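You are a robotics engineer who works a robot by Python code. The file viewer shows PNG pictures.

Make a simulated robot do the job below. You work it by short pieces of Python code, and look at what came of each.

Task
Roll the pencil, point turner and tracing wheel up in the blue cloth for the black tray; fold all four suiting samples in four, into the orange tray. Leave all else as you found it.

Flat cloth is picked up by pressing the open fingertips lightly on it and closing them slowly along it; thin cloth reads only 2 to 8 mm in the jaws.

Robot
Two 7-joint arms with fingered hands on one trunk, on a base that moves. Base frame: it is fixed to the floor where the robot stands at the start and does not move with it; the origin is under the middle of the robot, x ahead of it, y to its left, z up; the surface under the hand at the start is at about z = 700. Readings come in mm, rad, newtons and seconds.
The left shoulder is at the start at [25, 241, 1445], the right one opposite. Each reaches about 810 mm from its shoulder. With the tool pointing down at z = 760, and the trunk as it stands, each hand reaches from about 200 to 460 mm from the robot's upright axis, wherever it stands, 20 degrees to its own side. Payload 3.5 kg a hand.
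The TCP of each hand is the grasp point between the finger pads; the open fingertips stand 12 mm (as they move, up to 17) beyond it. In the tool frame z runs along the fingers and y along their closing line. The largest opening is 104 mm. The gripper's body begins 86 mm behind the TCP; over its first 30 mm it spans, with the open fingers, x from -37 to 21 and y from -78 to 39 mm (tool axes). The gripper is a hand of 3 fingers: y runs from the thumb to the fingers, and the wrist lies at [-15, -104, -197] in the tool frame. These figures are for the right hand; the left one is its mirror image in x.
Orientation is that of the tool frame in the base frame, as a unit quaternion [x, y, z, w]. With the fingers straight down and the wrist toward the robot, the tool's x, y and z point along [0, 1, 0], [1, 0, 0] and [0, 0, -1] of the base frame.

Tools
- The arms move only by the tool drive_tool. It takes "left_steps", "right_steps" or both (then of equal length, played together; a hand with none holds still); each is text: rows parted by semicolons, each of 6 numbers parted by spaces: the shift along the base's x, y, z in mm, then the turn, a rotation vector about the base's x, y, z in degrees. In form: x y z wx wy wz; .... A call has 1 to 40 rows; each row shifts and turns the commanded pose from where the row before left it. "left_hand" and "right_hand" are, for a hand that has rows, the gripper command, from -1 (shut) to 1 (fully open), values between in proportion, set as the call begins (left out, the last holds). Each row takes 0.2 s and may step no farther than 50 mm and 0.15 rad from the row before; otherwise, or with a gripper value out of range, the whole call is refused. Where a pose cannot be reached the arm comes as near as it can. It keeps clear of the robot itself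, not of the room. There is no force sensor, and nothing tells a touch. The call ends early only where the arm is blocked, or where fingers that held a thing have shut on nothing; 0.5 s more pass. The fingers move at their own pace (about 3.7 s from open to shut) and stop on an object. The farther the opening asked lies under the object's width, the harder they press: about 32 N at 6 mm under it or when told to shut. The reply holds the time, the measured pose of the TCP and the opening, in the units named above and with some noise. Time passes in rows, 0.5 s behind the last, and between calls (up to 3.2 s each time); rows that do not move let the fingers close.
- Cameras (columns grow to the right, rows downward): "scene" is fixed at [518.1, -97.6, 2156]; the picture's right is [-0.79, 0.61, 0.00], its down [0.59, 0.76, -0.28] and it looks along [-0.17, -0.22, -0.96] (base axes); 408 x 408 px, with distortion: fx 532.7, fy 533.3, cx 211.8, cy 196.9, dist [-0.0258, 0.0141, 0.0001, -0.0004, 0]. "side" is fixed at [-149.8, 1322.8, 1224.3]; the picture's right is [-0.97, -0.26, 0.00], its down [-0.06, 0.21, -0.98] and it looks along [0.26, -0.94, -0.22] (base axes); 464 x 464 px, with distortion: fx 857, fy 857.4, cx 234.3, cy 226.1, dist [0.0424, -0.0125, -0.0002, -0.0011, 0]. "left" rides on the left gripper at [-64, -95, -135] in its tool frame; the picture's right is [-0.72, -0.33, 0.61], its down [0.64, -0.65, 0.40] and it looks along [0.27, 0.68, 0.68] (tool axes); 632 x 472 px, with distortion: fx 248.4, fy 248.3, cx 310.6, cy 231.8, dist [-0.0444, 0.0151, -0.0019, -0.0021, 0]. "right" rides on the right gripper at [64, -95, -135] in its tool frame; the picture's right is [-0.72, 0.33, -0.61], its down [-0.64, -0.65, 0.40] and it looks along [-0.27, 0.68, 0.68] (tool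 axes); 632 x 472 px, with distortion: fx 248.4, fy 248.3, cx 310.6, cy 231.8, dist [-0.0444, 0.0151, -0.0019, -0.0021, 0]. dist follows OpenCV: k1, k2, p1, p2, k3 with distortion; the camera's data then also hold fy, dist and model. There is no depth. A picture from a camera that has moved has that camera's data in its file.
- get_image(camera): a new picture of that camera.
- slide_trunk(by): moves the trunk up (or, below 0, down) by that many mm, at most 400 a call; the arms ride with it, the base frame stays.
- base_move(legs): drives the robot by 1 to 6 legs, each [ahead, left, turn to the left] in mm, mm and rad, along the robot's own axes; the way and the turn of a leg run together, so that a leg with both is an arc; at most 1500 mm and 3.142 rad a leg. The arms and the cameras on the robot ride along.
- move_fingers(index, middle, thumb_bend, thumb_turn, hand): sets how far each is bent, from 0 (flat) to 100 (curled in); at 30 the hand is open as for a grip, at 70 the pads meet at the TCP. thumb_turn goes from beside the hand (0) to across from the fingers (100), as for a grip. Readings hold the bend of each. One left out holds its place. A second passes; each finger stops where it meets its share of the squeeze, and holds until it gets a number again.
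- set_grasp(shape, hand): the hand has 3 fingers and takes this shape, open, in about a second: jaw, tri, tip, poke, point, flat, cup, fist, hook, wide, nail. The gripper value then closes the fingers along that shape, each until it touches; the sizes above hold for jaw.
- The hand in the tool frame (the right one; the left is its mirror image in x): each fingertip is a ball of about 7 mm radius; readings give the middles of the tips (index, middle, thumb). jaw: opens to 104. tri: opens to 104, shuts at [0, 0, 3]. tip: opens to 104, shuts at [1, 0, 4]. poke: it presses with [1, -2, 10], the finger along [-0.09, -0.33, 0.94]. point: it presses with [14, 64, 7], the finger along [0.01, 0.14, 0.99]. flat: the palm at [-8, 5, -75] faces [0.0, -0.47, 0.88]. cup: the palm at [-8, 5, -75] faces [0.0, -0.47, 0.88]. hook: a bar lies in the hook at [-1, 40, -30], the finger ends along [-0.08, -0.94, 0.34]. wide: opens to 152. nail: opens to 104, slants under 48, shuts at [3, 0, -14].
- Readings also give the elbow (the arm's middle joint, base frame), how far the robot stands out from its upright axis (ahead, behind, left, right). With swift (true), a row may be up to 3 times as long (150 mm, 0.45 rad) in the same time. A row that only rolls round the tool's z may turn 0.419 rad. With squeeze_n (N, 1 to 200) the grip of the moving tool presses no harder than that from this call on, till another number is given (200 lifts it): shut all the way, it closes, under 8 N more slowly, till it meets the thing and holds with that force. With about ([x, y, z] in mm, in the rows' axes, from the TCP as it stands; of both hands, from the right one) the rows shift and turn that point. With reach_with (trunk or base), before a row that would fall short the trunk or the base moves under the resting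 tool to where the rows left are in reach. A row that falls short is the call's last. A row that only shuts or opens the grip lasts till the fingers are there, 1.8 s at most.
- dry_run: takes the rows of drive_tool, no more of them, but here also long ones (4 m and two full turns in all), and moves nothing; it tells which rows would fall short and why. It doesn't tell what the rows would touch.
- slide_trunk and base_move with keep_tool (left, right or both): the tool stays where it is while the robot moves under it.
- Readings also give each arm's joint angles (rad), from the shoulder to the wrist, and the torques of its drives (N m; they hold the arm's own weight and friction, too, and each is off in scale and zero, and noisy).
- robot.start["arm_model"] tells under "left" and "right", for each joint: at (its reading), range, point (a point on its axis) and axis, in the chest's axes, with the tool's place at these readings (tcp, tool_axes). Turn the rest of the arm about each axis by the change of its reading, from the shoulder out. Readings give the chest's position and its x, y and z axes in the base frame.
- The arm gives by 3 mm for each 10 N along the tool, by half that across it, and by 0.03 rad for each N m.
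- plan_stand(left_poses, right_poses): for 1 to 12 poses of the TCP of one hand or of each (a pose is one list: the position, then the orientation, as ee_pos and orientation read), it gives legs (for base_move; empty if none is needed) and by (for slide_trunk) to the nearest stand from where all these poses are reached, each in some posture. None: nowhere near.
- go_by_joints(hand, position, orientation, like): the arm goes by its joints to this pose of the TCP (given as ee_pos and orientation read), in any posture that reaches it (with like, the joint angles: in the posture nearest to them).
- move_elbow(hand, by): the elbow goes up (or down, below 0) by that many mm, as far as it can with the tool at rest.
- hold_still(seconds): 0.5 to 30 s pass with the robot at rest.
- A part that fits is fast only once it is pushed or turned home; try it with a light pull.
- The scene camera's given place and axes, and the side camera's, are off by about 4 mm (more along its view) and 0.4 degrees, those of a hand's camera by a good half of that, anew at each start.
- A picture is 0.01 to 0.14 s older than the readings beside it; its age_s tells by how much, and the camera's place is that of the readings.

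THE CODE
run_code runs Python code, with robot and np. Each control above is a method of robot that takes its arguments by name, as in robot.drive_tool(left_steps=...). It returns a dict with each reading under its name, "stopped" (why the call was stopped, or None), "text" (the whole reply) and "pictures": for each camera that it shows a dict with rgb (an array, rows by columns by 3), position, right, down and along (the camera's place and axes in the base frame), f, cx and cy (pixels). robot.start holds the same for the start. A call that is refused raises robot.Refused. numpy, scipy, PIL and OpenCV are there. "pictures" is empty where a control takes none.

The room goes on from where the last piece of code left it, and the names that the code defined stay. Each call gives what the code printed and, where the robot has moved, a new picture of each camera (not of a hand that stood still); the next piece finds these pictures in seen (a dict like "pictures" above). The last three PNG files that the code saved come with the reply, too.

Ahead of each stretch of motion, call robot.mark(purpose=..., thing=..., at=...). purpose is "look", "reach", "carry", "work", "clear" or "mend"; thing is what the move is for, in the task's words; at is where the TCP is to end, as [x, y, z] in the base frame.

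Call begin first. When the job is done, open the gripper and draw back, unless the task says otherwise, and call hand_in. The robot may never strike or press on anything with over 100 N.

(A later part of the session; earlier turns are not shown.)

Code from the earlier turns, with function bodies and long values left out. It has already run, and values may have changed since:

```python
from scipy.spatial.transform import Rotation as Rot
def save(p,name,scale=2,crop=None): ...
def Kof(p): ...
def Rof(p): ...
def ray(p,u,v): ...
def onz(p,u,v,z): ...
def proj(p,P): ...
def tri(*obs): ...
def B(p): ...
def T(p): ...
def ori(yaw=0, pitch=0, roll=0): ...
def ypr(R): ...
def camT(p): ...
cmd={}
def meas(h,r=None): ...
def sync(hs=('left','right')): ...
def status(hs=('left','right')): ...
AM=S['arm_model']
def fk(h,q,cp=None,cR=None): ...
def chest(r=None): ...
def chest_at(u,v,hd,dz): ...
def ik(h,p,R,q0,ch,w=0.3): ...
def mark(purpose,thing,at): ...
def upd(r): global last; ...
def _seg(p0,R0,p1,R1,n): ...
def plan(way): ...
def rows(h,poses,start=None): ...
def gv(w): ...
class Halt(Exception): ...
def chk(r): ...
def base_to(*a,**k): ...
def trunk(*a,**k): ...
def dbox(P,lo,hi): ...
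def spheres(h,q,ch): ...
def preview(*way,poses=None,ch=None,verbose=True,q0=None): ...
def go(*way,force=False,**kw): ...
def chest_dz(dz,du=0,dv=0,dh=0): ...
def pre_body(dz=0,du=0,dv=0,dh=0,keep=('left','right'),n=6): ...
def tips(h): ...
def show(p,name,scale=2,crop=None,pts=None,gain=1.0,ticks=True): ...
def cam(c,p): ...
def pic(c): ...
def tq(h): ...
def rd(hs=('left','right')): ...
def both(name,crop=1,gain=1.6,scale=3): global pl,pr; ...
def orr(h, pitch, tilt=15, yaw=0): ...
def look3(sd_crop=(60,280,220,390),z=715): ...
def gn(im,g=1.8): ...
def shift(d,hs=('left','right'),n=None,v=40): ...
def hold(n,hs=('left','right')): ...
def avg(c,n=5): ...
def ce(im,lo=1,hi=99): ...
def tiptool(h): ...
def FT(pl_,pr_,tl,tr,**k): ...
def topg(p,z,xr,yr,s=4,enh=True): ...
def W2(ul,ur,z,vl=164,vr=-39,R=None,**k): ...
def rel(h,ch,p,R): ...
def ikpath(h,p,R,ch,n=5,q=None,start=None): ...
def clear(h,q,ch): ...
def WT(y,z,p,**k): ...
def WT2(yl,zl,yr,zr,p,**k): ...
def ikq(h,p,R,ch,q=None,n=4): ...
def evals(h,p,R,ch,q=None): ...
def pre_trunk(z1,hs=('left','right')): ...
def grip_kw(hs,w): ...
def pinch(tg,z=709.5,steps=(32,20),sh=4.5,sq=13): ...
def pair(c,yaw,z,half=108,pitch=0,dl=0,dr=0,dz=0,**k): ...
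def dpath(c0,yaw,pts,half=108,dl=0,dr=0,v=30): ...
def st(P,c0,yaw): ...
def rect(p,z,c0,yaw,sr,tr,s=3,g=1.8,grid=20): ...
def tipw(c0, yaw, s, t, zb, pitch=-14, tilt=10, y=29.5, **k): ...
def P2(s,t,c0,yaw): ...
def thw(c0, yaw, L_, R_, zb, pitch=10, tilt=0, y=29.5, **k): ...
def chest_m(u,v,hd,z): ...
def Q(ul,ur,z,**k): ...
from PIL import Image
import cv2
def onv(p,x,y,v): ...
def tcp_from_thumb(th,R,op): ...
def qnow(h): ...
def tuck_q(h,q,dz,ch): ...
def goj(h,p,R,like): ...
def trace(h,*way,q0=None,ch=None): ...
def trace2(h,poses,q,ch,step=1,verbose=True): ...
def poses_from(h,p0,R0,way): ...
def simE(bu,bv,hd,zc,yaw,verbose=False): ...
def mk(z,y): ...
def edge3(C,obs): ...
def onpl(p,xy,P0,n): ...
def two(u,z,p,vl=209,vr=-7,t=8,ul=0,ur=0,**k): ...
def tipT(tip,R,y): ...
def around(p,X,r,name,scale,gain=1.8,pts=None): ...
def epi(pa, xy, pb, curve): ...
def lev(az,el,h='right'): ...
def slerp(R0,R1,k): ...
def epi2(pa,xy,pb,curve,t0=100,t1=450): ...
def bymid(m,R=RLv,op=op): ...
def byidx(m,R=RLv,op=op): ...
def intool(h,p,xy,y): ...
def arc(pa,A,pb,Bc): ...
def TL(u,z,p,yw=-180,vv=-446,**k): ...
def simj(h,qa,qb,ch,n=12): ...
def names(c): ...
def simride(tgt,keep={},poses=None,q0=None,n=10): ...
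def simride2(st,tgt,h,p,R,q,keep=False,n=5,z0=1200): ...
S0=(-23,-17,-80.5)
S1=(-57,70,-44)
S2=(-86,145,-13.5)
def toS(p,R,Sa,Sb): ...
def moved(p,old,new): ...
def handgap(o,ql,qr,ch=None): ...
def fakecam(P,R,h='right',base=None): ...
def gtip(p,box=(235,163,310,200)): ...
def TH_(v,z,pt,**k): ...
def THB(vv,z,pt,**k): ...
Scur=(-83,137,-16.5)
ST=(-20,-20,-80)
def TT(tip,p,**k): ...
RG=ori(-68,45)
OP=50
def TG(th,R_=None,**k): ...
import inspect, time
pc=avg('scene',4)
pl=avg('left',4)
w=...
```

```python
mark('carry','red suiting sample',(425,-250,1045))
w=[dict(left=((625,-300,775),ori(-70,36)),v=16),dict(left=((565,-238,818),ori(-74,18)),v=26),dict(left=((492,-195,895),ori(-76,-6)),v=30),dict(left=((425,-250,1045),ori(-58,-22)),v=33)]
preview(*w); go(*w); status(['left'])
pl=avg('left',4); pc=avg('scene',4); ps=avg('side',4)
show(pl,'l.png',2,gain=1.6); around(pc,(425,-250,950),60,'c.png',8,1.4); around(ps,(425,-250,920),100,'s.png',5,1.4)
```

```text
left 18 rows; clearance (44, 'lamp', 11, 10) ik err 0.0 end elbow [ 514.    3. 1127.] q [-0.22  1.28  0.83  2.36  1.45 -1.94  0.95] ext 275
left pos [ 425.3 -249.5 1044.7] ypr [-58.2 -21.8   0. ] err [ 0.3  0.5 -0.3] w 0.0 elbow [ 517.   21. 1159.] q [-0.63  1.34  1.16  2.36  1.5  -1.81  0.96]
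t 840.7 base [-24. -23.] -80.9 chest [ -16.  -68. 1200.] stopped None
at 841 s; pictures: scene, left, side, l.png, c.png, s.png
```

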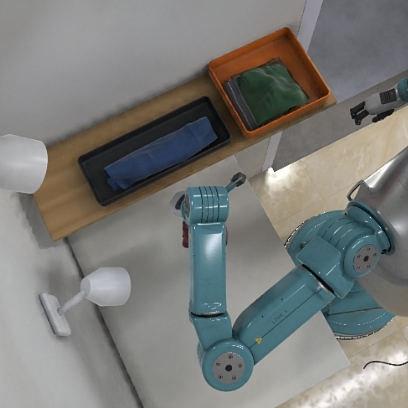

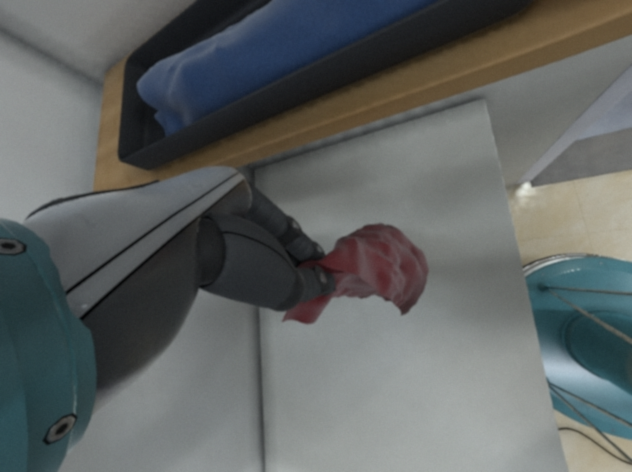

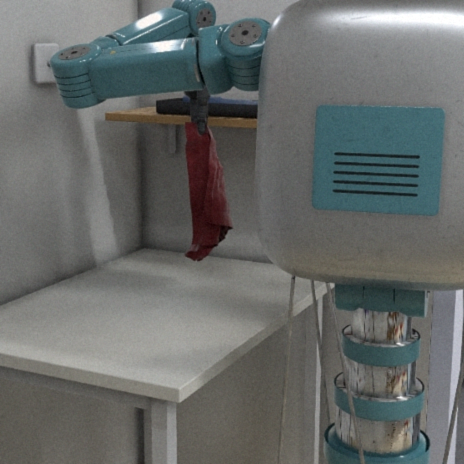

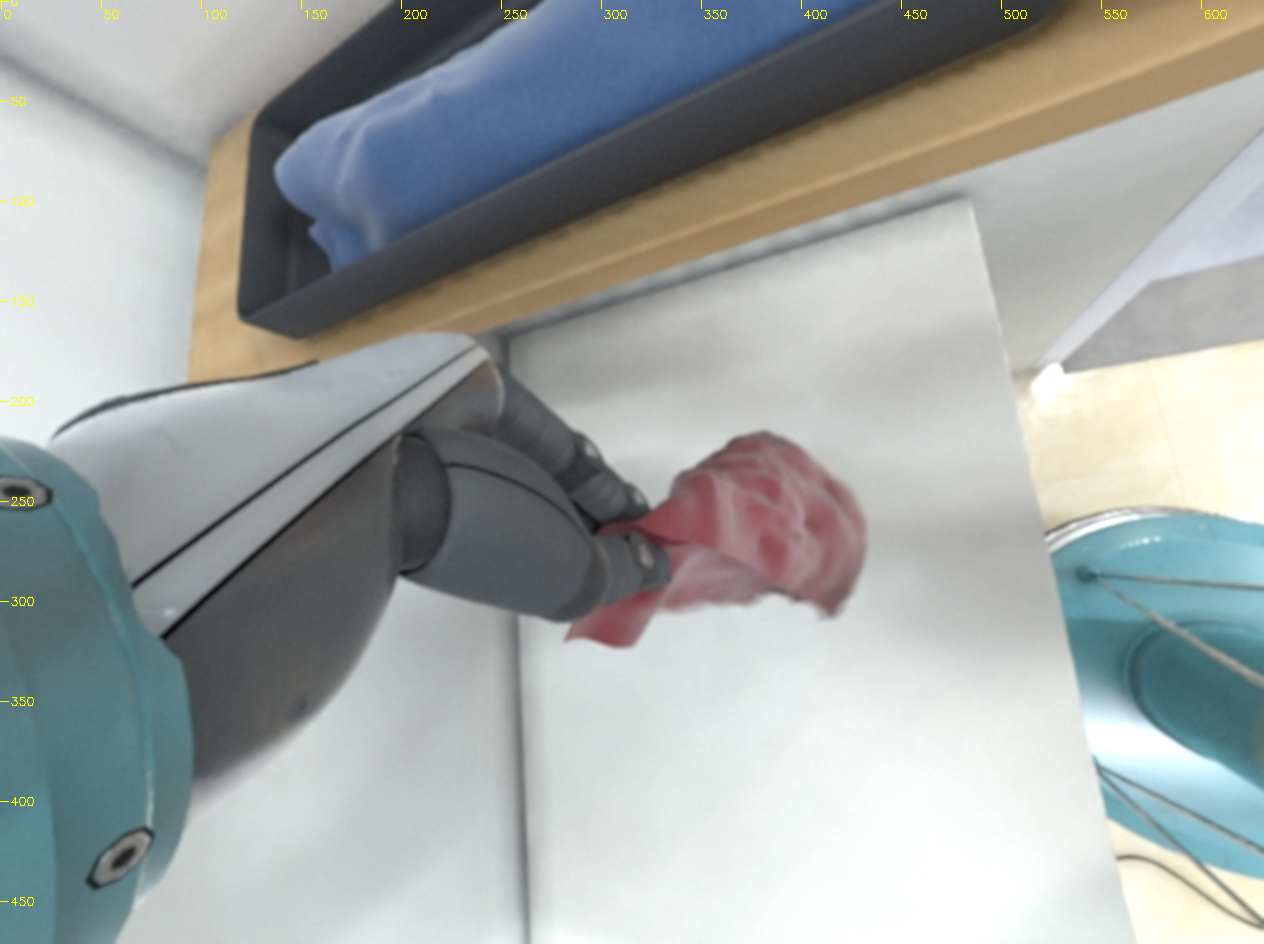

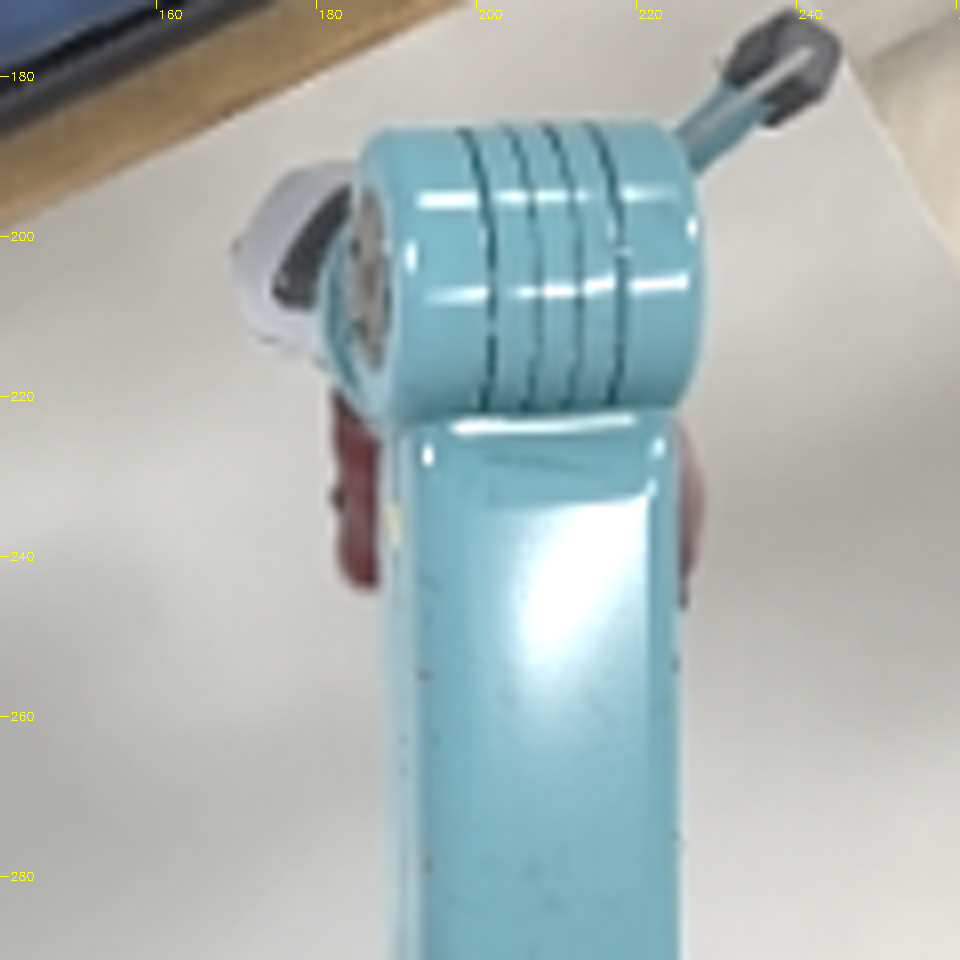

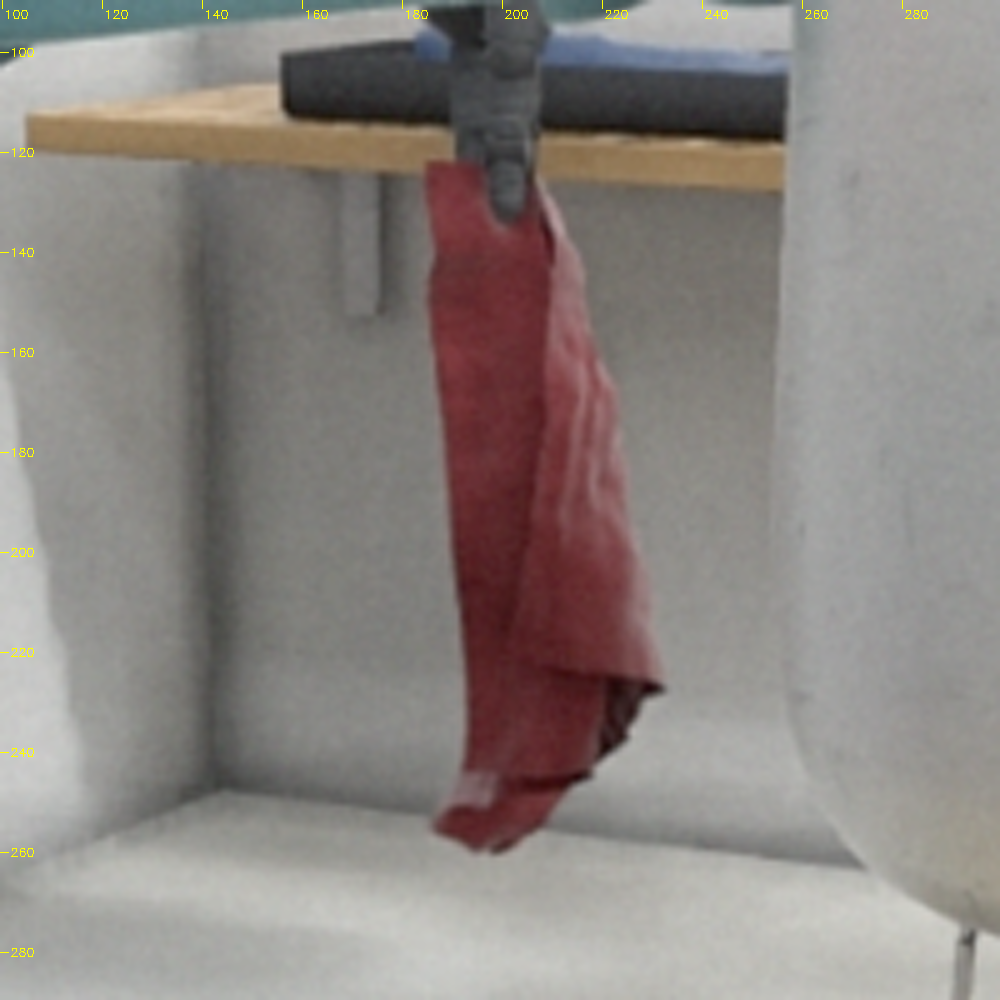

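```python
show(pl,'l.png',7,(275,205,445,335),gain=2.0)
print(S0,S1,S2,Scur,ST)
p1,R1,q1=simride2((-24,-23,-80.9),S1,'left',*cmd['left'],qnow('left'))
p2,R2,q2=simride2(S1,S2,'left',p1,R1,q1,keep=True)
p1,R1,q1=simride2((-24,-23,-80.9),S1,'right',*cmd['right'],qnow('right'))
p2,R2,q2=simride2(S1,S2,'right',p1,R1,q1)
plR0,psR0,mR0=pl,ps,meas('left')
```

```text
(-23, -17, -80.5) (-57, 70, -44) (-86, 145, -13.5) (-83, 137, -16.5) (-20, -20, -80)
left 0.0 [ 425. -250. 1045.] 0.0 (55, 'btray', 14) [ 516.   19. 1158.] [-0.65  1.34  1.17  2.36  1.5  -1.81  0.96]
left 0.2 [ 444. -172. 1045.] 0.0 (84, 'lamp', 14) [ 500.  107. 1158.] [-0.65  1.34  1.17  2.36  1.5  -1.81  0.96]
left 0.4 [ 455.  -91. 1045.] 0.0 (71, 'lamp', 14) [ 474.  192. 1158.] [-0.65  1.34  1.17  2.36  1.5  -1.81  0.96]
left 0.6 [ 458.   -8. 1045.] 0.0 (111, 'lamp', 14) [ 441.  275. 1158.] [-0.65  1.34  1.17  2.36  1.5  -1.81  0.96]
left 0.8 [ 452.   75. 1045.] 0.0 (187, 'lamp', 14) [ 399.  354. 1158.] [-0.65  1.34  1.17  2.36  1.5  -1.81  0.96]
left 1.0 [ 438.  158. 1045.] 0.0 (249, 'wall', 14) [ 350.  428. 1158.] [-0.65  1.34  1.17  2.36  1.5  -1.81  0.96]
left 0.0 [ 438.  158. 1045.] 0.0 (249, 'wall', 14) [ 350.  428. 1158.] [-0.65  1.34  1.17  2.36  1.5  -1.81  0.96]
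left 0.2 [ 438.  158. 1045.] 0.0 (249, 'wall', 14) [ 352.  447. 1216.] [-0.64  1.62  1.02  2.27  1.54 -1.6   1.03]
left 0.4 [ 438.  158. 1045.] 0.0 (249, 'wall', 14) [ 348.  450. 1264.] [-0.74  1.9   1.02  2.15  1.59 -1.42  1.05]
left 0.6 [ 438.  158. 1045.] 0.0 (249, 'wall', 14) [ 341.  448. 1285.] [-0.88  2.14  1.12  2.01  1.62 -1.34  1.04]
left 0.8 [ 438.  158. 1045.] 0.0 (249, 'wall', 14) [ 336.  447. 1267.] [-1.1   2.34  1.36  1.84  1.58 -1.4   1.01]
left 1.0 [ 438.  158. 1045.] 0.0 (249, 'wall', 14) [ 319.  441. 1268.] [-1.15  2.56  1.4   1.66  1.6  -1.39  0.95]
right 0.0 [-136. -348.  798.] 0.0 (170, 'rwall', 14) [-501. -201. 1043.] [ 0.22  1.1  -0.85  2.32  0.7  -0.71  0.04]
right 0.2 [ -99. -341.  798.] 0.0 (168, 'shelf', 14) [-481. -242. 1043.] [ 0.22  1.1  -0.85  2.32  0.7  -0.71  0.04]
right 0.4 [ -62. -329.  798.] 0.0 (148, 'shelf', 14) [-453. -279. 1043.] [ 0.22  1.1  -0.85  2.32  0.7  -0.71  0.04]
right 0.6 [ -24. -311.  798.] 0.0 (128, 'shelf', 13) [-419. -311. 1043.] [ 0.22  1.1  -0.85  2.32  0.7  -0.71  0.04]
right 0.8 [  13. -287.  798.] 0.0 (94, 'shelf', 11) [-378. -338. 1043.] [ 0.22  1.1  -0.85  2.32  0.7  -0.71  0.04]
right 1.0 [  49. -257.  798.] 0.0 (64, 'shelf', 11) [-332. -358. 1043.] [ 0.22  1.1  -0.85  2.32  0.7  -0.71  0.04]
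right 0.0 [  49. -257.  798.] 0.0 (64, 'shelf', 11) [-332. -358. 1043.] [ 0.22  1.1  -0.85  2.32  0.7  -0.71  0.04]
right 0.2 [  78. -229.  798.] 0.0 (49, 'shelf', 11) [-291. -370. 1043.] [ 0.22  1.1  -0.85  2.32  0.7  -0.71  0.04]
right 0.4 [ 104. -197.  798.] 0.0 (49, 'shelf', 11) [-247. -377. 1043.] [ 0.22  1.1  -0.85  2.32  0.7  -0.71  0.04]
right 0.6 [ 129. -162.  798.] 0.0 (58, 'shelf', 10) [-201. -378. 1043.] [ 0.22  1.1  -0.85  2.32  0.7  -0.71  0.04]
right 0.8 [ 152. -124.  798.] 0.0 (52, 'shelf', 8) [-154. -374. 1043.] [ 0.22  1.1  -0.85  2.32  0.7  -0.71  0.04]
right 1.0 [172. -83. 798.] 0.0 (40, 'shelf', 7) [-105. -364. 1043.] [ 0.22  1.1  -0.85  2.32  0.7  -0.71  0.04]
at 841 s; pictures: l.png
```

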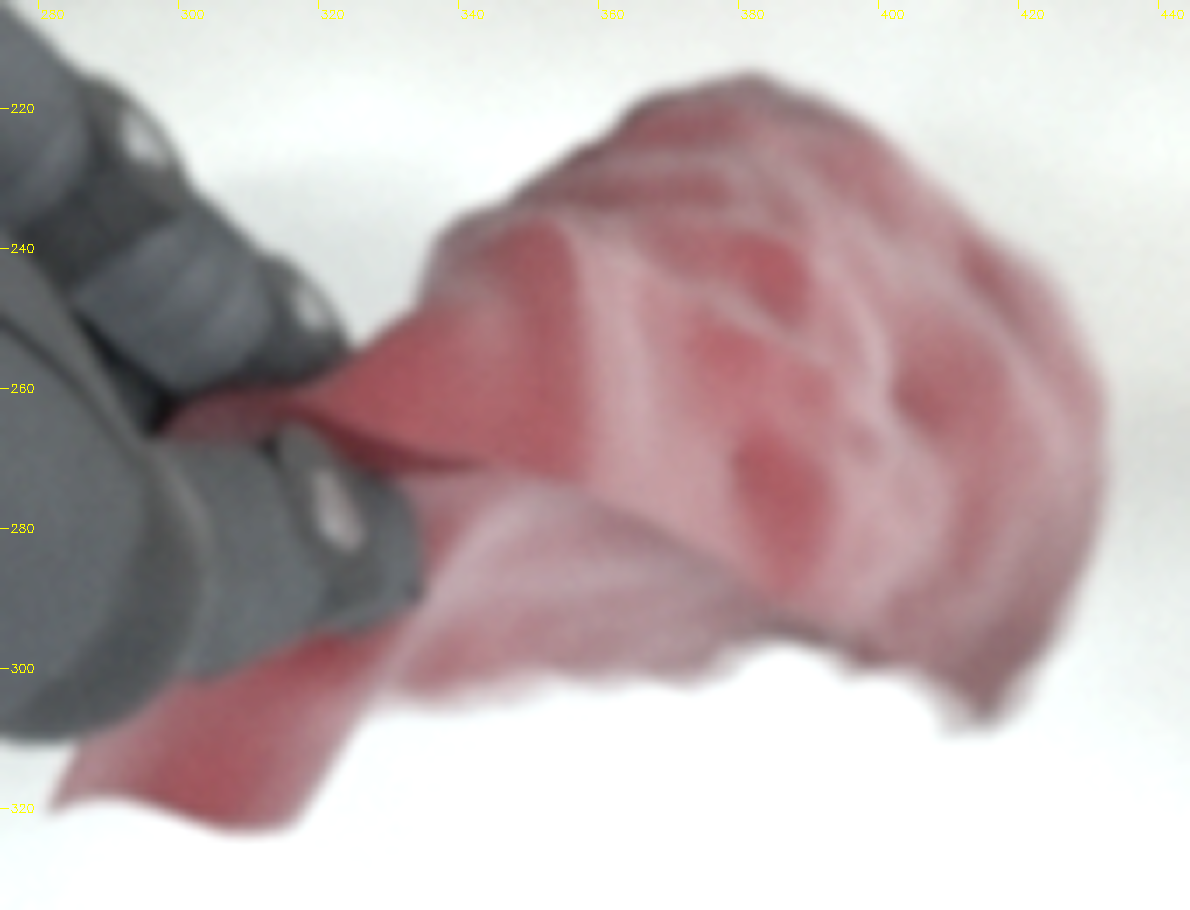

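```python
curveL=[(318,262),(330,269),(345,272),(360,274),(372,283),(383,291),(400,299),(409,308),(415,309),(425,295),(432,275),(431,258),(422,242),(400,222),(382,215),(365,220),(338,238)]
for xy in [(209,135),(209,160),(206,185),(204,205),(202,222),(212,223),(222,224),(232,227),(225,237),(218,245),(186,255),(197,260)]:
    print(xy,epi2(ps,xy,pl,curveL,1300,1900))
print(epi2(ps,(185,122),pl,[(282,320),(283,320)],1300,1900))
im=show(pl,None,6,(275,205,445,335),gain=1.5)
for xy,c in [((202,222),(255,255,0)),((232,227),(0,255,255)),((186,255),(0,255,0))]:
    o,d=ray(ps,*xy); uv=proj(pl,o+np.arange(1400,1800,10)[:,None]*d)
    for a in uv: cv2.circle(im,(int((a[0]-275+.5)*6),int((a[1]-205+.5)*6)),2,c,-1)
Image.fromarray(im).save('l.png')
show(ps,'s.png',10,(175,185,245,270),gain=2.2)
```

```text
(209, 135) (array([ 405.2, -251.4, 1033.9]), 0.2, array([350. , 272.7]))
(209, 160) (array([ 399.1, -238.7,  985.6]), 0.1, array([375.4, 285.5]))
(206, 185) (array([ 401.2, -229. ,  936.3]), 0.2, array([384.7, 291.8]))
(204, 205) (array([ 448.6, -309.6,  877.4]), 0.1, array([350.5, 229.7]))
(202, 222) (array([ 404.9, -217.3,  862.4]), 0.1, array([393. , 295.7]))
(212, 223) (array([ 439. , -327.5,  835.8]), 0.1, array([363.6, 220.9]))
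(222, 224) (array([ 417. , -331.5,  834.8]), 0.2, array([377.6, 216.3]))
(232, 227) (array([ 353.9, -250.6,  850.4]), 0.1, array([431.5, 266.7]))
(225, 237) (array([ 412.5, -336.7,  805.6]), 0.1, array([383.8, 215.7]))
(218, 245) (array([ 367.2, -213.7,  819.6]), 0.1, array([425.4, 294. ]))
(186, 255) (array([ 501.2, -322.7,  759.1]), 0.0, array([342.2, 235.2]))
(197, 260) (array([ 411.3, -206.5,  785.3]), 0.2, array([396.9, 297.6]))
(array([ 444.6, -224.3, 1060.5]), 2.3, array([283., 320.]))
at 841 s; pictures: l.png, s.png
```

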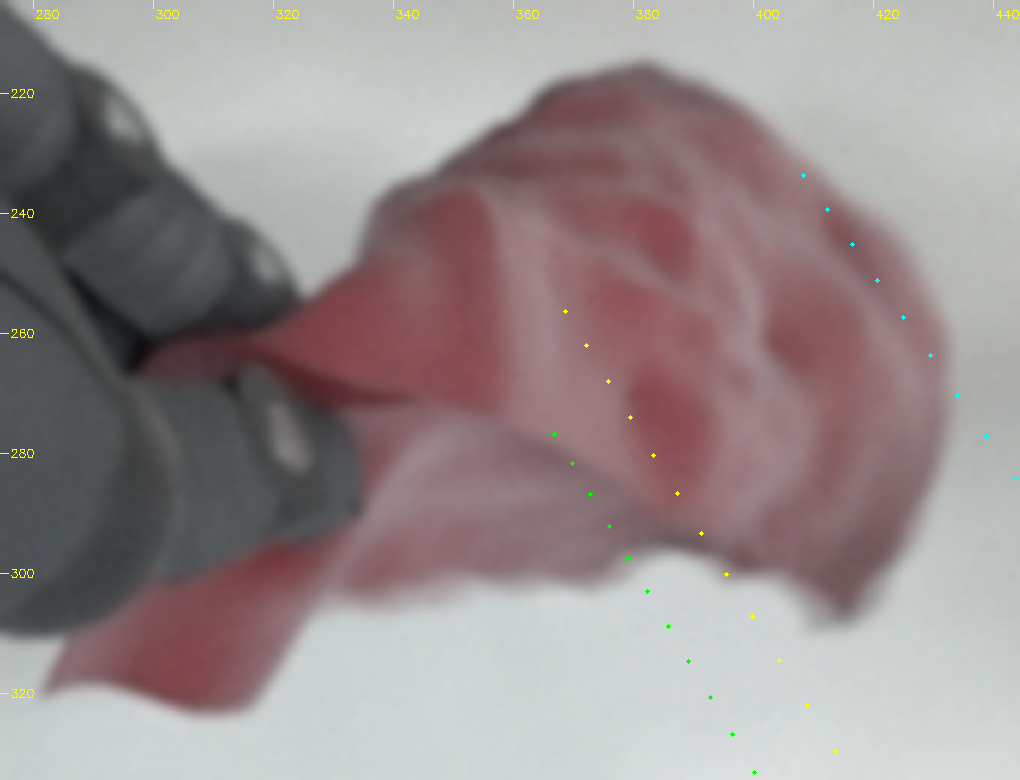

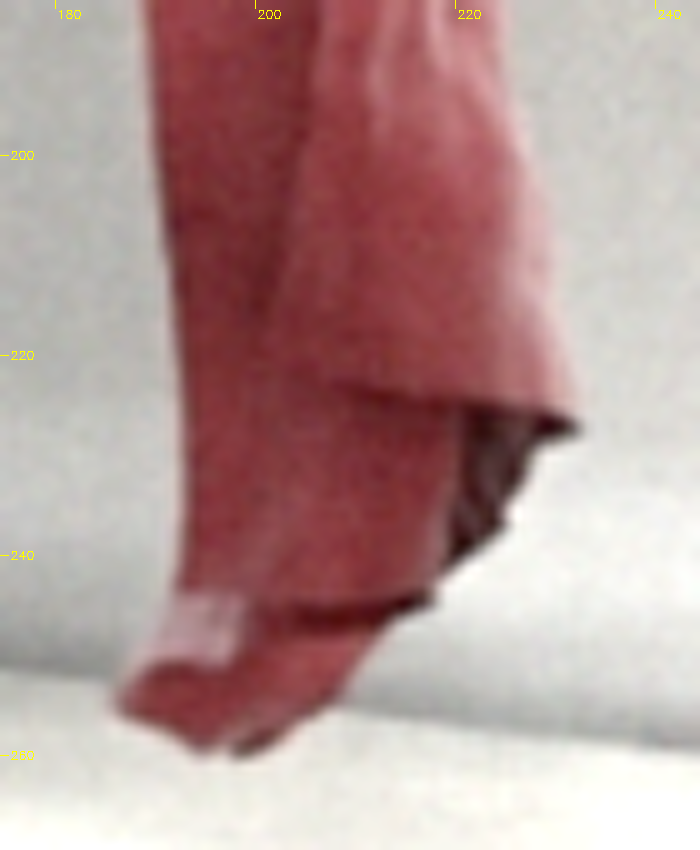

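```python
am=robot.start['arm_model']['left']
print([j['range'] for j in (am['joints'] if isinstance(am,dict) and 'joints' in am else am)] if True else 0)
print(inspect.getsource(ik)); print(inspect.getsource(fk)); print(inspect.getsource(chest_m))
print(fk('left',qnow('left'),*chest())[2].round())
```

```text
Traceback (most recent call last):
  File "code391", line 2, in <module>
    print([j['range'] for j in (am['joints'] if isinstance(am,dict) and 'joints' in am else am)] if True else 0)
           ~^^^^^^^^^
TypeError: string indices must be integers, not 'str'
at 841 s; pictures: none, as the robot has not moved
```

```python
print(am)
print(np.round(fk('left',qnow('left'),*chest())[2]))
```

```text
{'at': [0.29444, 0.1199, -1.17007, 1.54706, -0.29897, -1.30359, 1.23499], 'range': [[-1.15192, 2.96706], [-0.40143, 2.56563], [-2.56563, 2.56563], [0.03491, 2.51327], [-2.86234, 2.86234], [-2.00713, 2.00713], [-3.00197, 3.00197]], 'point': [[20.0, 173.5, 0.0], [20.0, 240.5, 0.0], [46.1, 251.3, -86.0], [118.5, 250.3, -286.3], [163.2, 173.2, -314.9], [241.2, 0.7, -317.7], [274.8, 0.7, -361.2]], 'axis': [[0.0, -1.0, 0.0], [0.957, 0.0, 0.2901], [-0.288, -0.1196, 0.9501], [-0.8676, -0.3873, -0.3118], [-0.412, 0.9111, 0.0147], [-0.7472, -0.3285, -0.5778], [-0.6118, 0.0003, 0.791]], 'slides': [False, False, False, False, False, False, False], 'tcp': [348.1, -14.4, -513.6], 'tool_axes': [[0.0011, 1.0, 0.0005], [0.9999, -0.0011, 0.0126], [0.0126, 0.0005, -0.9999]]}
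[[ 158.  -60. 1198.]
 [ 224.  -49. 1198.]
 [ 309.  -21. 1183.]
 [ 516.   20. 1159.]
 [ 505.  -65. 1196.]
 [ 426. -222. 1266.]
 [ 433. -234. 1213.]]
at 841 s; pictures: none, as the robot has not moved
```

```python
rgL=np.array(AM['left']['range'])
def manifold(h,p,R,ch,n=150,seed=0):
    rg=np.array(AM[h]['range']); rs=np.random.RandomState(seed); out=[]
    for _ in range(n):
        q0=rs.uniform(rg[:,0],rg[:,1]); q,e,pts=ik(h,np.array(p,float),R,q0,ch,w=0.01)
        if e<1: out.append((pts[3].round(),q.round(2),round(float(np.min(np.minimum(q-rg[:,0],rg[:,1]-q))),2)))
    out.sort(key=lambda a:a[0][2]); return out
def pm(out,step=25):
    lastz={}
    for e,q,m in out:
        k=(q[1]>1.57,q[4]>0,q[5]>0)
        if k not in lastz or e[2]-lastz[k]>step: print(e,q,m); lastz[k]=e[2]
print('now'); pm(manifold('left',*cmd['left'],chest(),80))
ch2=chest_m(-83,137,-16.5,1200)
print('S2 a'); pm(manifold('left',(438,158,1045),ori(-20,-22),ch2,80))
print('S2 b'); pm(manifold('left',(410,140,1050),ori(-135,-18),ch2,80))
```

```text
now
[ 512.   -6. 1112.] [-0.08  1.23  0.72  2.36 -1.72  2.01 -2.21] 0.0
[ 512.   -5. 1113.] [-0.09  1.23  0.72  2.36  1.43 -2.    0.94] 0.0
[ 515.    7. 1135.] [ 2.84  1.85 -2.26  2.36  1.46 -1.91  0.95] 0.1
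[ 516.    9. 1139.] [-0.34  1.3   0.91  2.36  1.47 -1.89  0.95] 0.11
[ 206. -347. 1146.] [ 1.48 -0.3   1.1   2.36 -1.42 -2.01 -1.52] 0.0
[ 206. -347. 1147.] [ 1.49 -0.31  1.1   2.36  1.72  2.    1.62] 0.0
[ 517.   24. 1171.] [-0.81  1.36  1.31  2.36  1.51 -1.76  0.96] 0.15
[ 517.   28. 1182.] [-1.01  1.37  1.48  2.36 -1.61  1.72 -2.18] 0.14
[ 517.   29. 1185.] [ 2.07  1.77 -1.6   2.36 -1.61  1.71 -2.18] 0.15
[ 190. -350. 1187.] [ 1.63 -0.37  1.22  2.36  1.66  1.84  1.6 ] 0.04
[ 514.   37. 1213.] [ 1.59  1.79 -1.19  2.36 -1.57  1.6  -2.17] 0.15
[ 181. -348. 1215.] [ 1.74 -0.4   1.31  2.36 -1.52 -1.73 -1.55] 0.0
[ 180. -348. 1218.] [ 1.75 -0.4   1.32  2.36  1.62  1.72  1.6 ] 0.0
[ 512.   40. 1226.] [ 1.4   1.81 -1.03  2.36  1.58 -1.55  0.97] 0.15
[ 504.   46. 1263.] [ 1.04  1.9  -0.74  2.36 -1.51  1.41 -2.18] 0.15
[ 477.   44. 1336.] [ 0.65  2.12 -0.53  2.36  1.74 -1.12  0.93] 0.15
[ 172. -302. 1356.] [ 2.31 -0.4   1.81  2.36 -1.71 -1.18 -1.52] 0.0
[ 455.   34. 1376.] [ 0.51  2.26 -0.5   2.36 -1.33  0.94 -2.25] 0.15
[ 182. -276. 1394.] [ 2.47 -0.35  1.96  2.36  1.36  1.    1.66] 0.05
[ 406.    0. 1435.] [ 0.32  2.52 -0.52  2.36  2.02 -0.65  0.74] 0.04
[ 405.   -0. 1436.] [ 0.32  2.52 -0.52  2.36 -1.12  0.65 -2.4 ] 0.04
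[ 222. -204. 1458.] [ 2.8  -0.17  2.23  2.36  1.11  0.63  1.83] 0.15
S2 a
[ 337.  401. 1117.] [ 1.33  0.52 -0.81  1.76 -2.07  2.   -2.29] 0.0
[ 337.  400. 1117.] [ 1.33  0.52 -0.81  1.76  1.07 -2.01  0.85] 0.0
[ 340.  420. 1149.] [ 1.46  0.6  -1.    1.76  1.21 -1.87  0.92] 0.13
[ 340.  423. 1155.] [ 1.48  0.62 -1.04  1.76 -1.91  1.85 -2.21] 0.16
[ 339.  435. 1186.] [ 1.62  0.67 -1.23  1.76 -1.8   1.72 -2.17] 0.29
[ 339.  437. 1195.] [ 1.66  0.68 -1.28  1.76  1.36 -1.69  0.98] 0.32
[ 337.  442. 1213.] [ 1.75  0.69 -1.4   1.76 -1.72  1.62 -2.15] 0.39
[ 320.  439. 1298.] [ 2.15  0.66 -1.94  1.76  1.68 -1.28  1.  ] 0.62
[ 317.  437. 1308.] [-0.95  2.5   1.13  1.76  1.71 -1.24  0.99] 0.07
[ 317.  436. 1309.] [ 2.2   0.64 -2.01  1.76 -1.43  1.23 -2.15] 0.55
[ 316.  436. 1311.] [-0.93  2.5   1.11  1.76 -1.42  1.22 -2.15] 0.06
[ 308.  426. 1335.] [-0.83  2.55  0.97  1.76  1.81 -1.12  0.97] 0.01
[ 306.  424. 1339.] [-0.81  2.56  0.94  1.76 -1.31  1.1  -2.18] 0.0
[ 287.  399. 1378.] [ 2.48  0.46 -2.44  1.76  2.02 -0.92  0.88] 0.13
[ 275.  380. 1397.] [ 2.55  0.37 -2.57  1.76 -0.99  0.82 -2.33] 0.0
S2 b
[ 342.  368. 1121.] [ 1.36  0.41 -0.8   1.59  1.53 -2.01 -0.97] 0.0
[ 344.  378. 1134.] [ 1.41  0.45 -0.89  1.59 -1.55  1.94  2.17] 0.07
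[ 346.  386. 1147.] [ 1.46  0.49 -0.97  1.59  1.65 -1.88 -0.97] 0.13
[ 347.  400. 1175.] [ 1.58  0.54 -1.15  1.59 -1.38  1.76  2.15] 0.25
[ 347.  406. 1193.] [ 1.66  0.57 -1.26  1.59  1.82 -1.68 -1.01] 0.33
[ 343.  413. 1231.] [ 1.82  0.6  -1.51  1.59 -1.18  1.54  2.09] 0.47
[ 338.  414. 1261.] [ 1.96  0.59 -1.71  1.59 -1.06  1.43  2.03] 0.58
[ 336.  413. 1272.] [-1.13  2.56  1.37  1.59 -1.02  1.39  2.01] 0.01
[ 334.  412. 1278.] [-1.1   2.56  1.33  1.59  2.15 -1.37 -1.14] 0.0
at 841 s; pictures: none, as the robot has not moved
```

```python
ch1=chest_m(*S1,1200)
for v_ in (130,90):
    print(v_); pm([a for a in manifold('left',(415,v_,1045),ori(-135,-18),ch1,70) if a[1][4]>0 and a[1][5]<0 and a[1][1]>0.3],15)
```

```text
130
[ 390.  372. 1112.] [ 0.32  1.23  0.28  2.23  1.87 -1.94 -0.8 ] 0.07
[ 387.  383. 1130.] [ 0.25  1.3   0.31  2.23  1.9  -1.86 -0.83] 0.15
[ 379.  404. 1183.] [-0.36  1.48  0.8   2.23  1.97 -1.66 -0.91] 0.28
[ 377.  406. 1193.] [ 2.39  1.64 -1.97  2.23  1.98 -1.62 -0.92] 0.28
[ 364.  412. 1253.] [ 0.66  1.77 -0.37  2.23  2.09 -1.42 -1.03] 0.28
[ 354.  407. 1294.] [ 0.48  1.91 -0.28  2.23  2.17 -1.28 -1.11] 0.28
90
[ 411.  351. 1136.] [ 0.72  1.28 -0.19  2.2   1.86 -1.81 -0.75] 0.19
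[ 409.  362. 1160.] [ 0.81  1.37 -0.34  2.2   1.9  -1.72 -0.78] 0.29
[ 401.  377. 1217.] [-0.88  1.65  1.24  2.2   1.99 -1.51 -0.86] 0.27
[ 400.  377. 1219.] [ 2.33  1.49 -1.98  2.2   2.   -1.5  -0.86] 0.32
[ 397.  379. 1236.] [-0.32  1.7   0.64  2.2   2.03 -1.44 -0.89] 0.32
[ 388.  378. 1275.] [-0.    1.82  0.24  2.2   2.11 -1.31 -0.97] 0.32
at 841 s; pictures: none, as the robot has not moved
```

```python
mark('carry','red suiting sample',(412,85,1045))
base_to(*S1); status(['left','right'])
qt,e,pts=ik('left',np.array((412,85,1045.)),ori(-135,-18),[0.85,1.3,-0.3,2.2,1.88,-1.77,-0.76],chest()); print(qt.round(2),e,pts[3].round())
q0=qnow('left')
for k in np.linspace(0,1,7):
    q=q0+(qt-q0)*k; t,Rt,pp=fk('left',q,*chest()); print(t.round(),Rt[:,2].round(2),pp[3].round(),clear('left',q,chest()))
p2,R2,q2=simride2(S1,S2,'left',(412,85,1045.),ori(-135,-18),qt,keep=True)
```

```text
left pos [ 435.6  167.6 1044.2] ypr [-20.6 -21.8   0. ] err [0. 0. 0.] w 0.0 elbow [ 343.  437. 1158.] q [-0.63  1.34  1.16  2.36  1.49 -1.8   0.95]
right pos [  51.9 -253.1  796.9] ypr [14.9  4.8  0.1] err [0. 0. 0.] w 31.3 elbow [-328. -359. 1043.] q [ 0.22  1.1  -0.84  2.32  0.69 -0.71  0.04]
t 843.4 base [-59.  70.] -43.0 chest [ -25.   41. 1200.] stopped None
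[ 0.87  1.25 -0.36  2.18  1.85 -1.8  -0.73] 8.676410141783169e-06 [ 413.  349. 1139.]
[ 436.  168. 1044.] [-0.35  0.13 -0.93] [ 343.  437. 1158.] (251, 'wall', 14)
[ 425.  161. 1037.] [-0.35  0.24 -0.91] [ 350.  428. 1144.] (264, 'wall', 14)
[ 417.  150. 1033.] [-0.28  0.32 -0.9 ] [ 360.  415. 1133.] (258, 'lamp', 14)
[ 413.  137. 1032.] [-0.18  0.37 -0.91] [ 373.  400. 1126.] (250, 'lamp', 14)
[ 411.  121. 1034.] [-0.04  0.37 -0.93] [ 386.  383. 1125.] (247, 'lamp', 14)
[ 411.  103. 1038.] [ 0.1   0.32 -0.94] [ 400.  366. 1129.] (244, 'lamp', 11)
[ 412.   85. 1045.] [ 0.22  0.22 -0.95] [ 413.  349. 1139.] (227, 'lamp', 11)
left 0.0 [ 412.   85. 1045.] 0.0 (227, 'lamp', 11) [ 413.  351. 1144.] [ 0.79  1.3  -0.28  2.2   1.87 -1.78 -0.74]
left 0.2 [ 412.   85. 1045.] 0.0 (227, 'lamp', 11) [ 411.  338. 1120.] [ 1.09  1.03 -0.55  2.07  1.76 -1.88 -0.72]
left 0.4 [ 412.   85. 1045.] 0.0 (227, 'lamp', 11) [ 401.  340. 1127.] [ 1.28  0.84 -0.77  1.92  1.71 -1.87 -0.76]
left 0.6 [ 412.   85. 1045.] 0.0 (227, 'lamp', 11) [ 386.  349. 1151.] [ 1.45  0.68 -1.    1.74  1.71 -1.79 -0.84]
left 0.8 [ 412.   85. 1045.] 0.0 (227, 'lamp', 11) [ 365.  357. 1189.] [ 1.64  0.51 -1.26  1.54  1.79 -1.66 -0.95]
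left 1.0 [ 412.   85. 1045.] 0.0 (227, 'lamp', 11) [ 338.  352. 1209.] [ 1.72  0.29 -1.37  1.31  1.83 -1.62 -1.06]
at 843 s; pictures: scene, right, left, side
```

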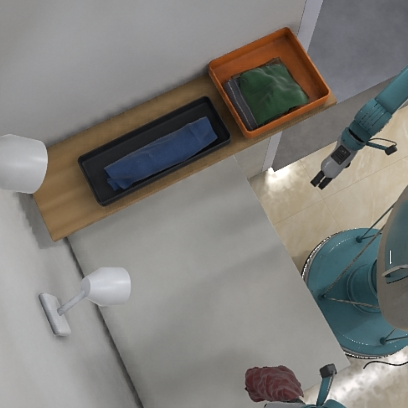

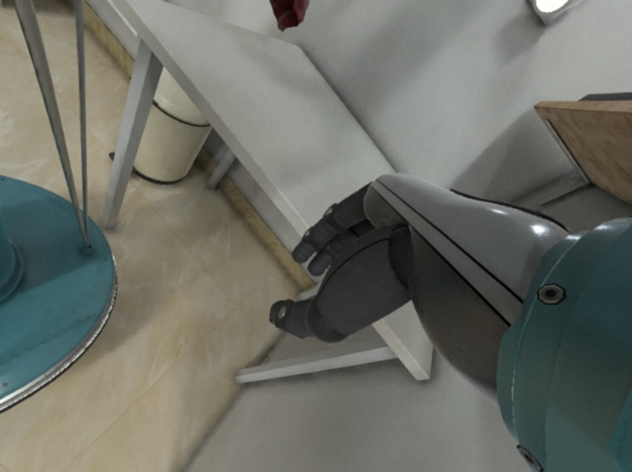

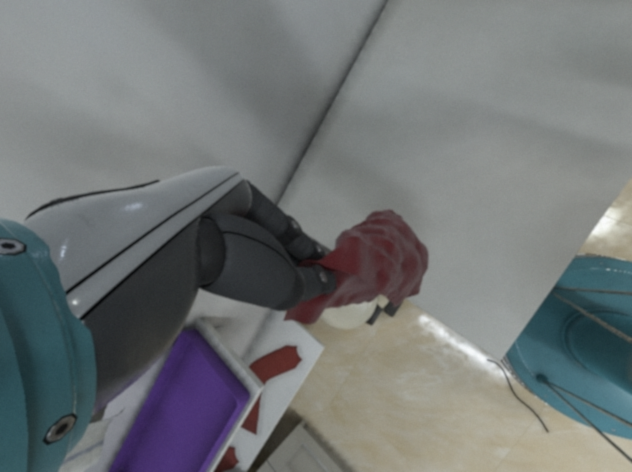

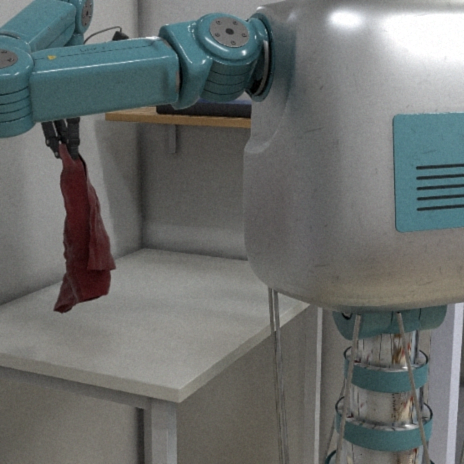

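```python
pl=avg('left',4); pc=avg('scene',4); ps=avg('side',4)
plR1,psR1,pcR1,mR1=pl,ps,pc,meas('left')
show(pl,'l.png',6,(275,195,445,335),gain=1.8); show(ps,'s.png',6,(30,130,150,325),gain=2.2); show(pc,'c.png',12,(235,355,315,408),gain=1.8)
```

```text
at 846 s; pictures: l.png, s.png, c.png
```

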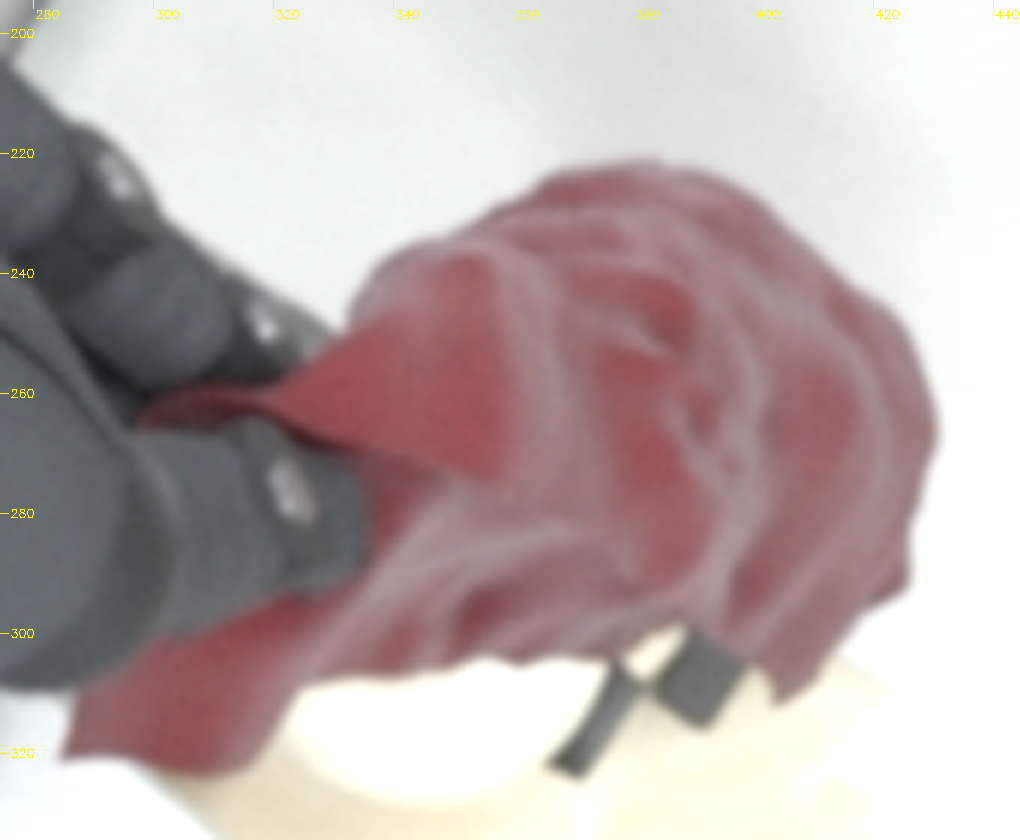

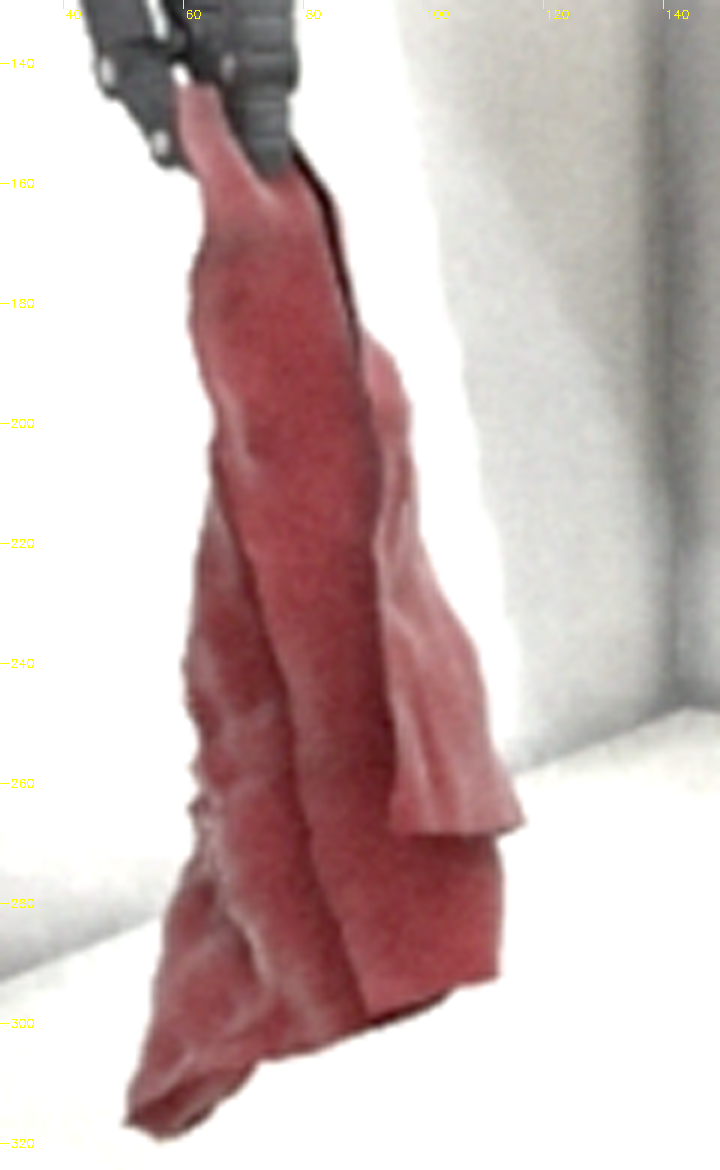

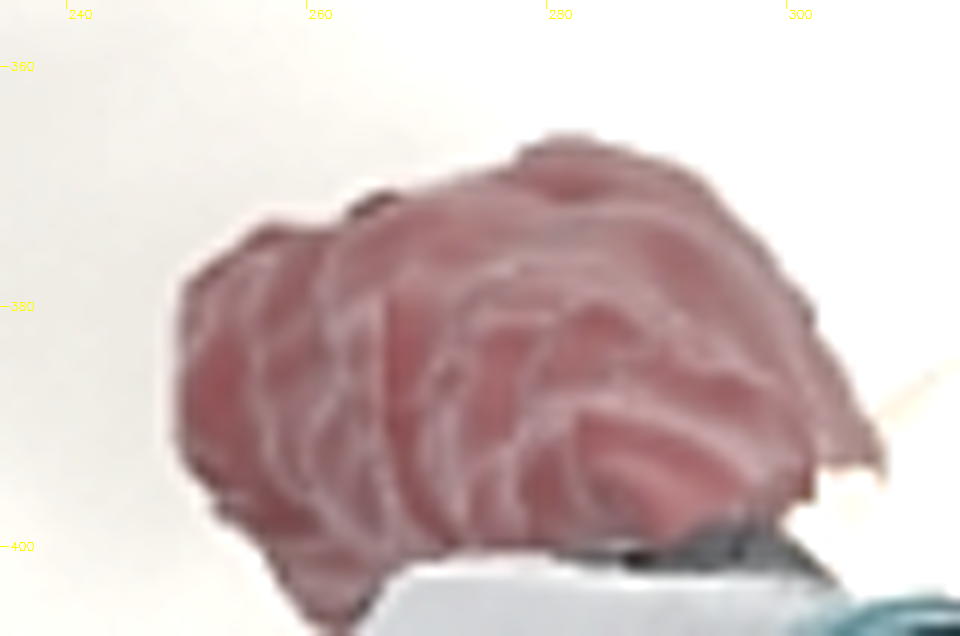

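```python
curveL=[(320,262),(335,269),(350,275),(370,281),(381,292),(389,298),(398,305),(404,311),(410,308),(417,298),(426,292),(426,283),(431,267),(425,249),(405,232),(395,224)]
P0=meas('left')[0]; Zi=Rot.from_euler('z',20.6,degrees=True)
for xy in [(84,163),(89,190),(92,220),(94,245),(94,268),(105,268),(116,267),(112,292),(100,295),(90,298)]:
    X,e,uv=epi2(ps,xy,pl,curveL[:13],1000,1500); print(xy,X,e,uv,'rel',Zi.apply(X-P0).round())
print(tri((ps,94,268),(pl,404,311))); print(tri((ps,94,268),(pl,404,311),(pc,308,394)));print(tri((ps,116,267),(pc,308,394)),tri((ps,112,292),(pl,426,292)),tri((ps,112,292),(pl,404,311)))
```

```text
(84, 163) [ 418.   155.9 1029.3] 0.3 [354.1 276.2] rel [-12. -17. -15.]
(89, 190) [406.8 161.  987.5] 0.1 [375.9 286.9] rel [-25. -16. -57.]
(92, 220) [395.9 171.4 941.7] 0.2 [389.7 298.5] rel [ -39.  -10. -102.]
(94, 245) [388.4 179.1 903.4] 0.1 [397.1 304.3] rel [ -48.   -6. -141.]
(94, 268) [384.3 187.2 868.1] 0.1 [400.5 307.5] rel [ -55.    0. -176.]
(105, 268) [374.5 171.1 865.4] 0.1 [414.7 301.3] rel [ -58.  -18. -179.]
(116, 267) [377.  136.3 858.2] 0.1 [428.1 276.4] rel [ -44.  -50. -186.]
(112, 292) [369.7 160.8 823.3] 0.1 [423.9 293.4] rel [ -59.  -30. -221.]
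(100, 295) [374.4 187.6 825. ] 0.1 [410.4 307.5] rel [ -64.   -3. -219.]
(90, 298) [388.  195.7 820.5] 0.1 [398.9 305.9] rel [ -54.   10. -224.]
(array([380.4, 189.2, 869. ]), [2.0, 2.0])
(array([379.1, 186.6, 868.9]), [4.6, 1.5, 5.3])
(array([365.5, 175.7, 868.5]), [12.4, 12.4]) (array([369.6, 158.5, 822.7]), [1.3, 1.3]) (array([367.5, 188. , 832. ]), [13.5, 13.5])
at 846 s; pictures: none, as the robot has not moved
```

```python
RH=orr('left',-15,-28,-125); PH=np.array((420,75,1055.))
print(RH.as_matrix().round(2))
Scur1=(-59,70,-43)
pm([a for a in manifold('left',PH,RH,chest(),70) if a[1][4]>0 and a[1][5]<0 and a[1][1]>0.3],15)
```

```text
[[ 0.65 -0.55  0.52]
 [-0.61 -0.79 -0.08]
 [ 0.45 -0.26 -0.85]]
[ 373.  322. 1026.] [ 0.42  0.87  0.39  2.48  1.52 -1.97 -0.83] 0.03
[ 373.  346. 1045.] [ 0.36  0.96  0.4   2.48  1.55 -1.86 -0.82] 0.03
[ 369.  383. 1083.] [ 0.21  1.13  0.45  2.48  1.59 -1.66 -0.82] 0.03
[ 361.  416. 1137.] [-0.15  1.32  0.69  2.48  1.65 -1.43 -0.83] 0.03
[ 356.  427. 1163.] [-0.5   1.39  0.98  2.48  1.68 -1.32 -0.84] 0.03
[ 347.  436. 1202.] [ 1.79  1.72 -1.38  2.48  1.72 -1.17 -0.86] 0.03
[ 340.  440. 1233.] [ 1.2   1.77 -0.85  2.48  1.76 -1.05 -0.89] 0.03
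[ 332.  439. 1263.] [ 0.9   1.85 -0.61  2.48  1.81 -0.94 -0.92] 0.03
[ 320.  432. 1308.] [ 0.67  1.99 -0.46  2.48  1.89 -0.78 -0.98] 0.03
[ 315.  427. 1324.] [ 0.61  2.05 -0.43  2.48  1.93 -0.72 -1.01] 0.03
at 846 s; pictures: none, as the robot has not moved
```

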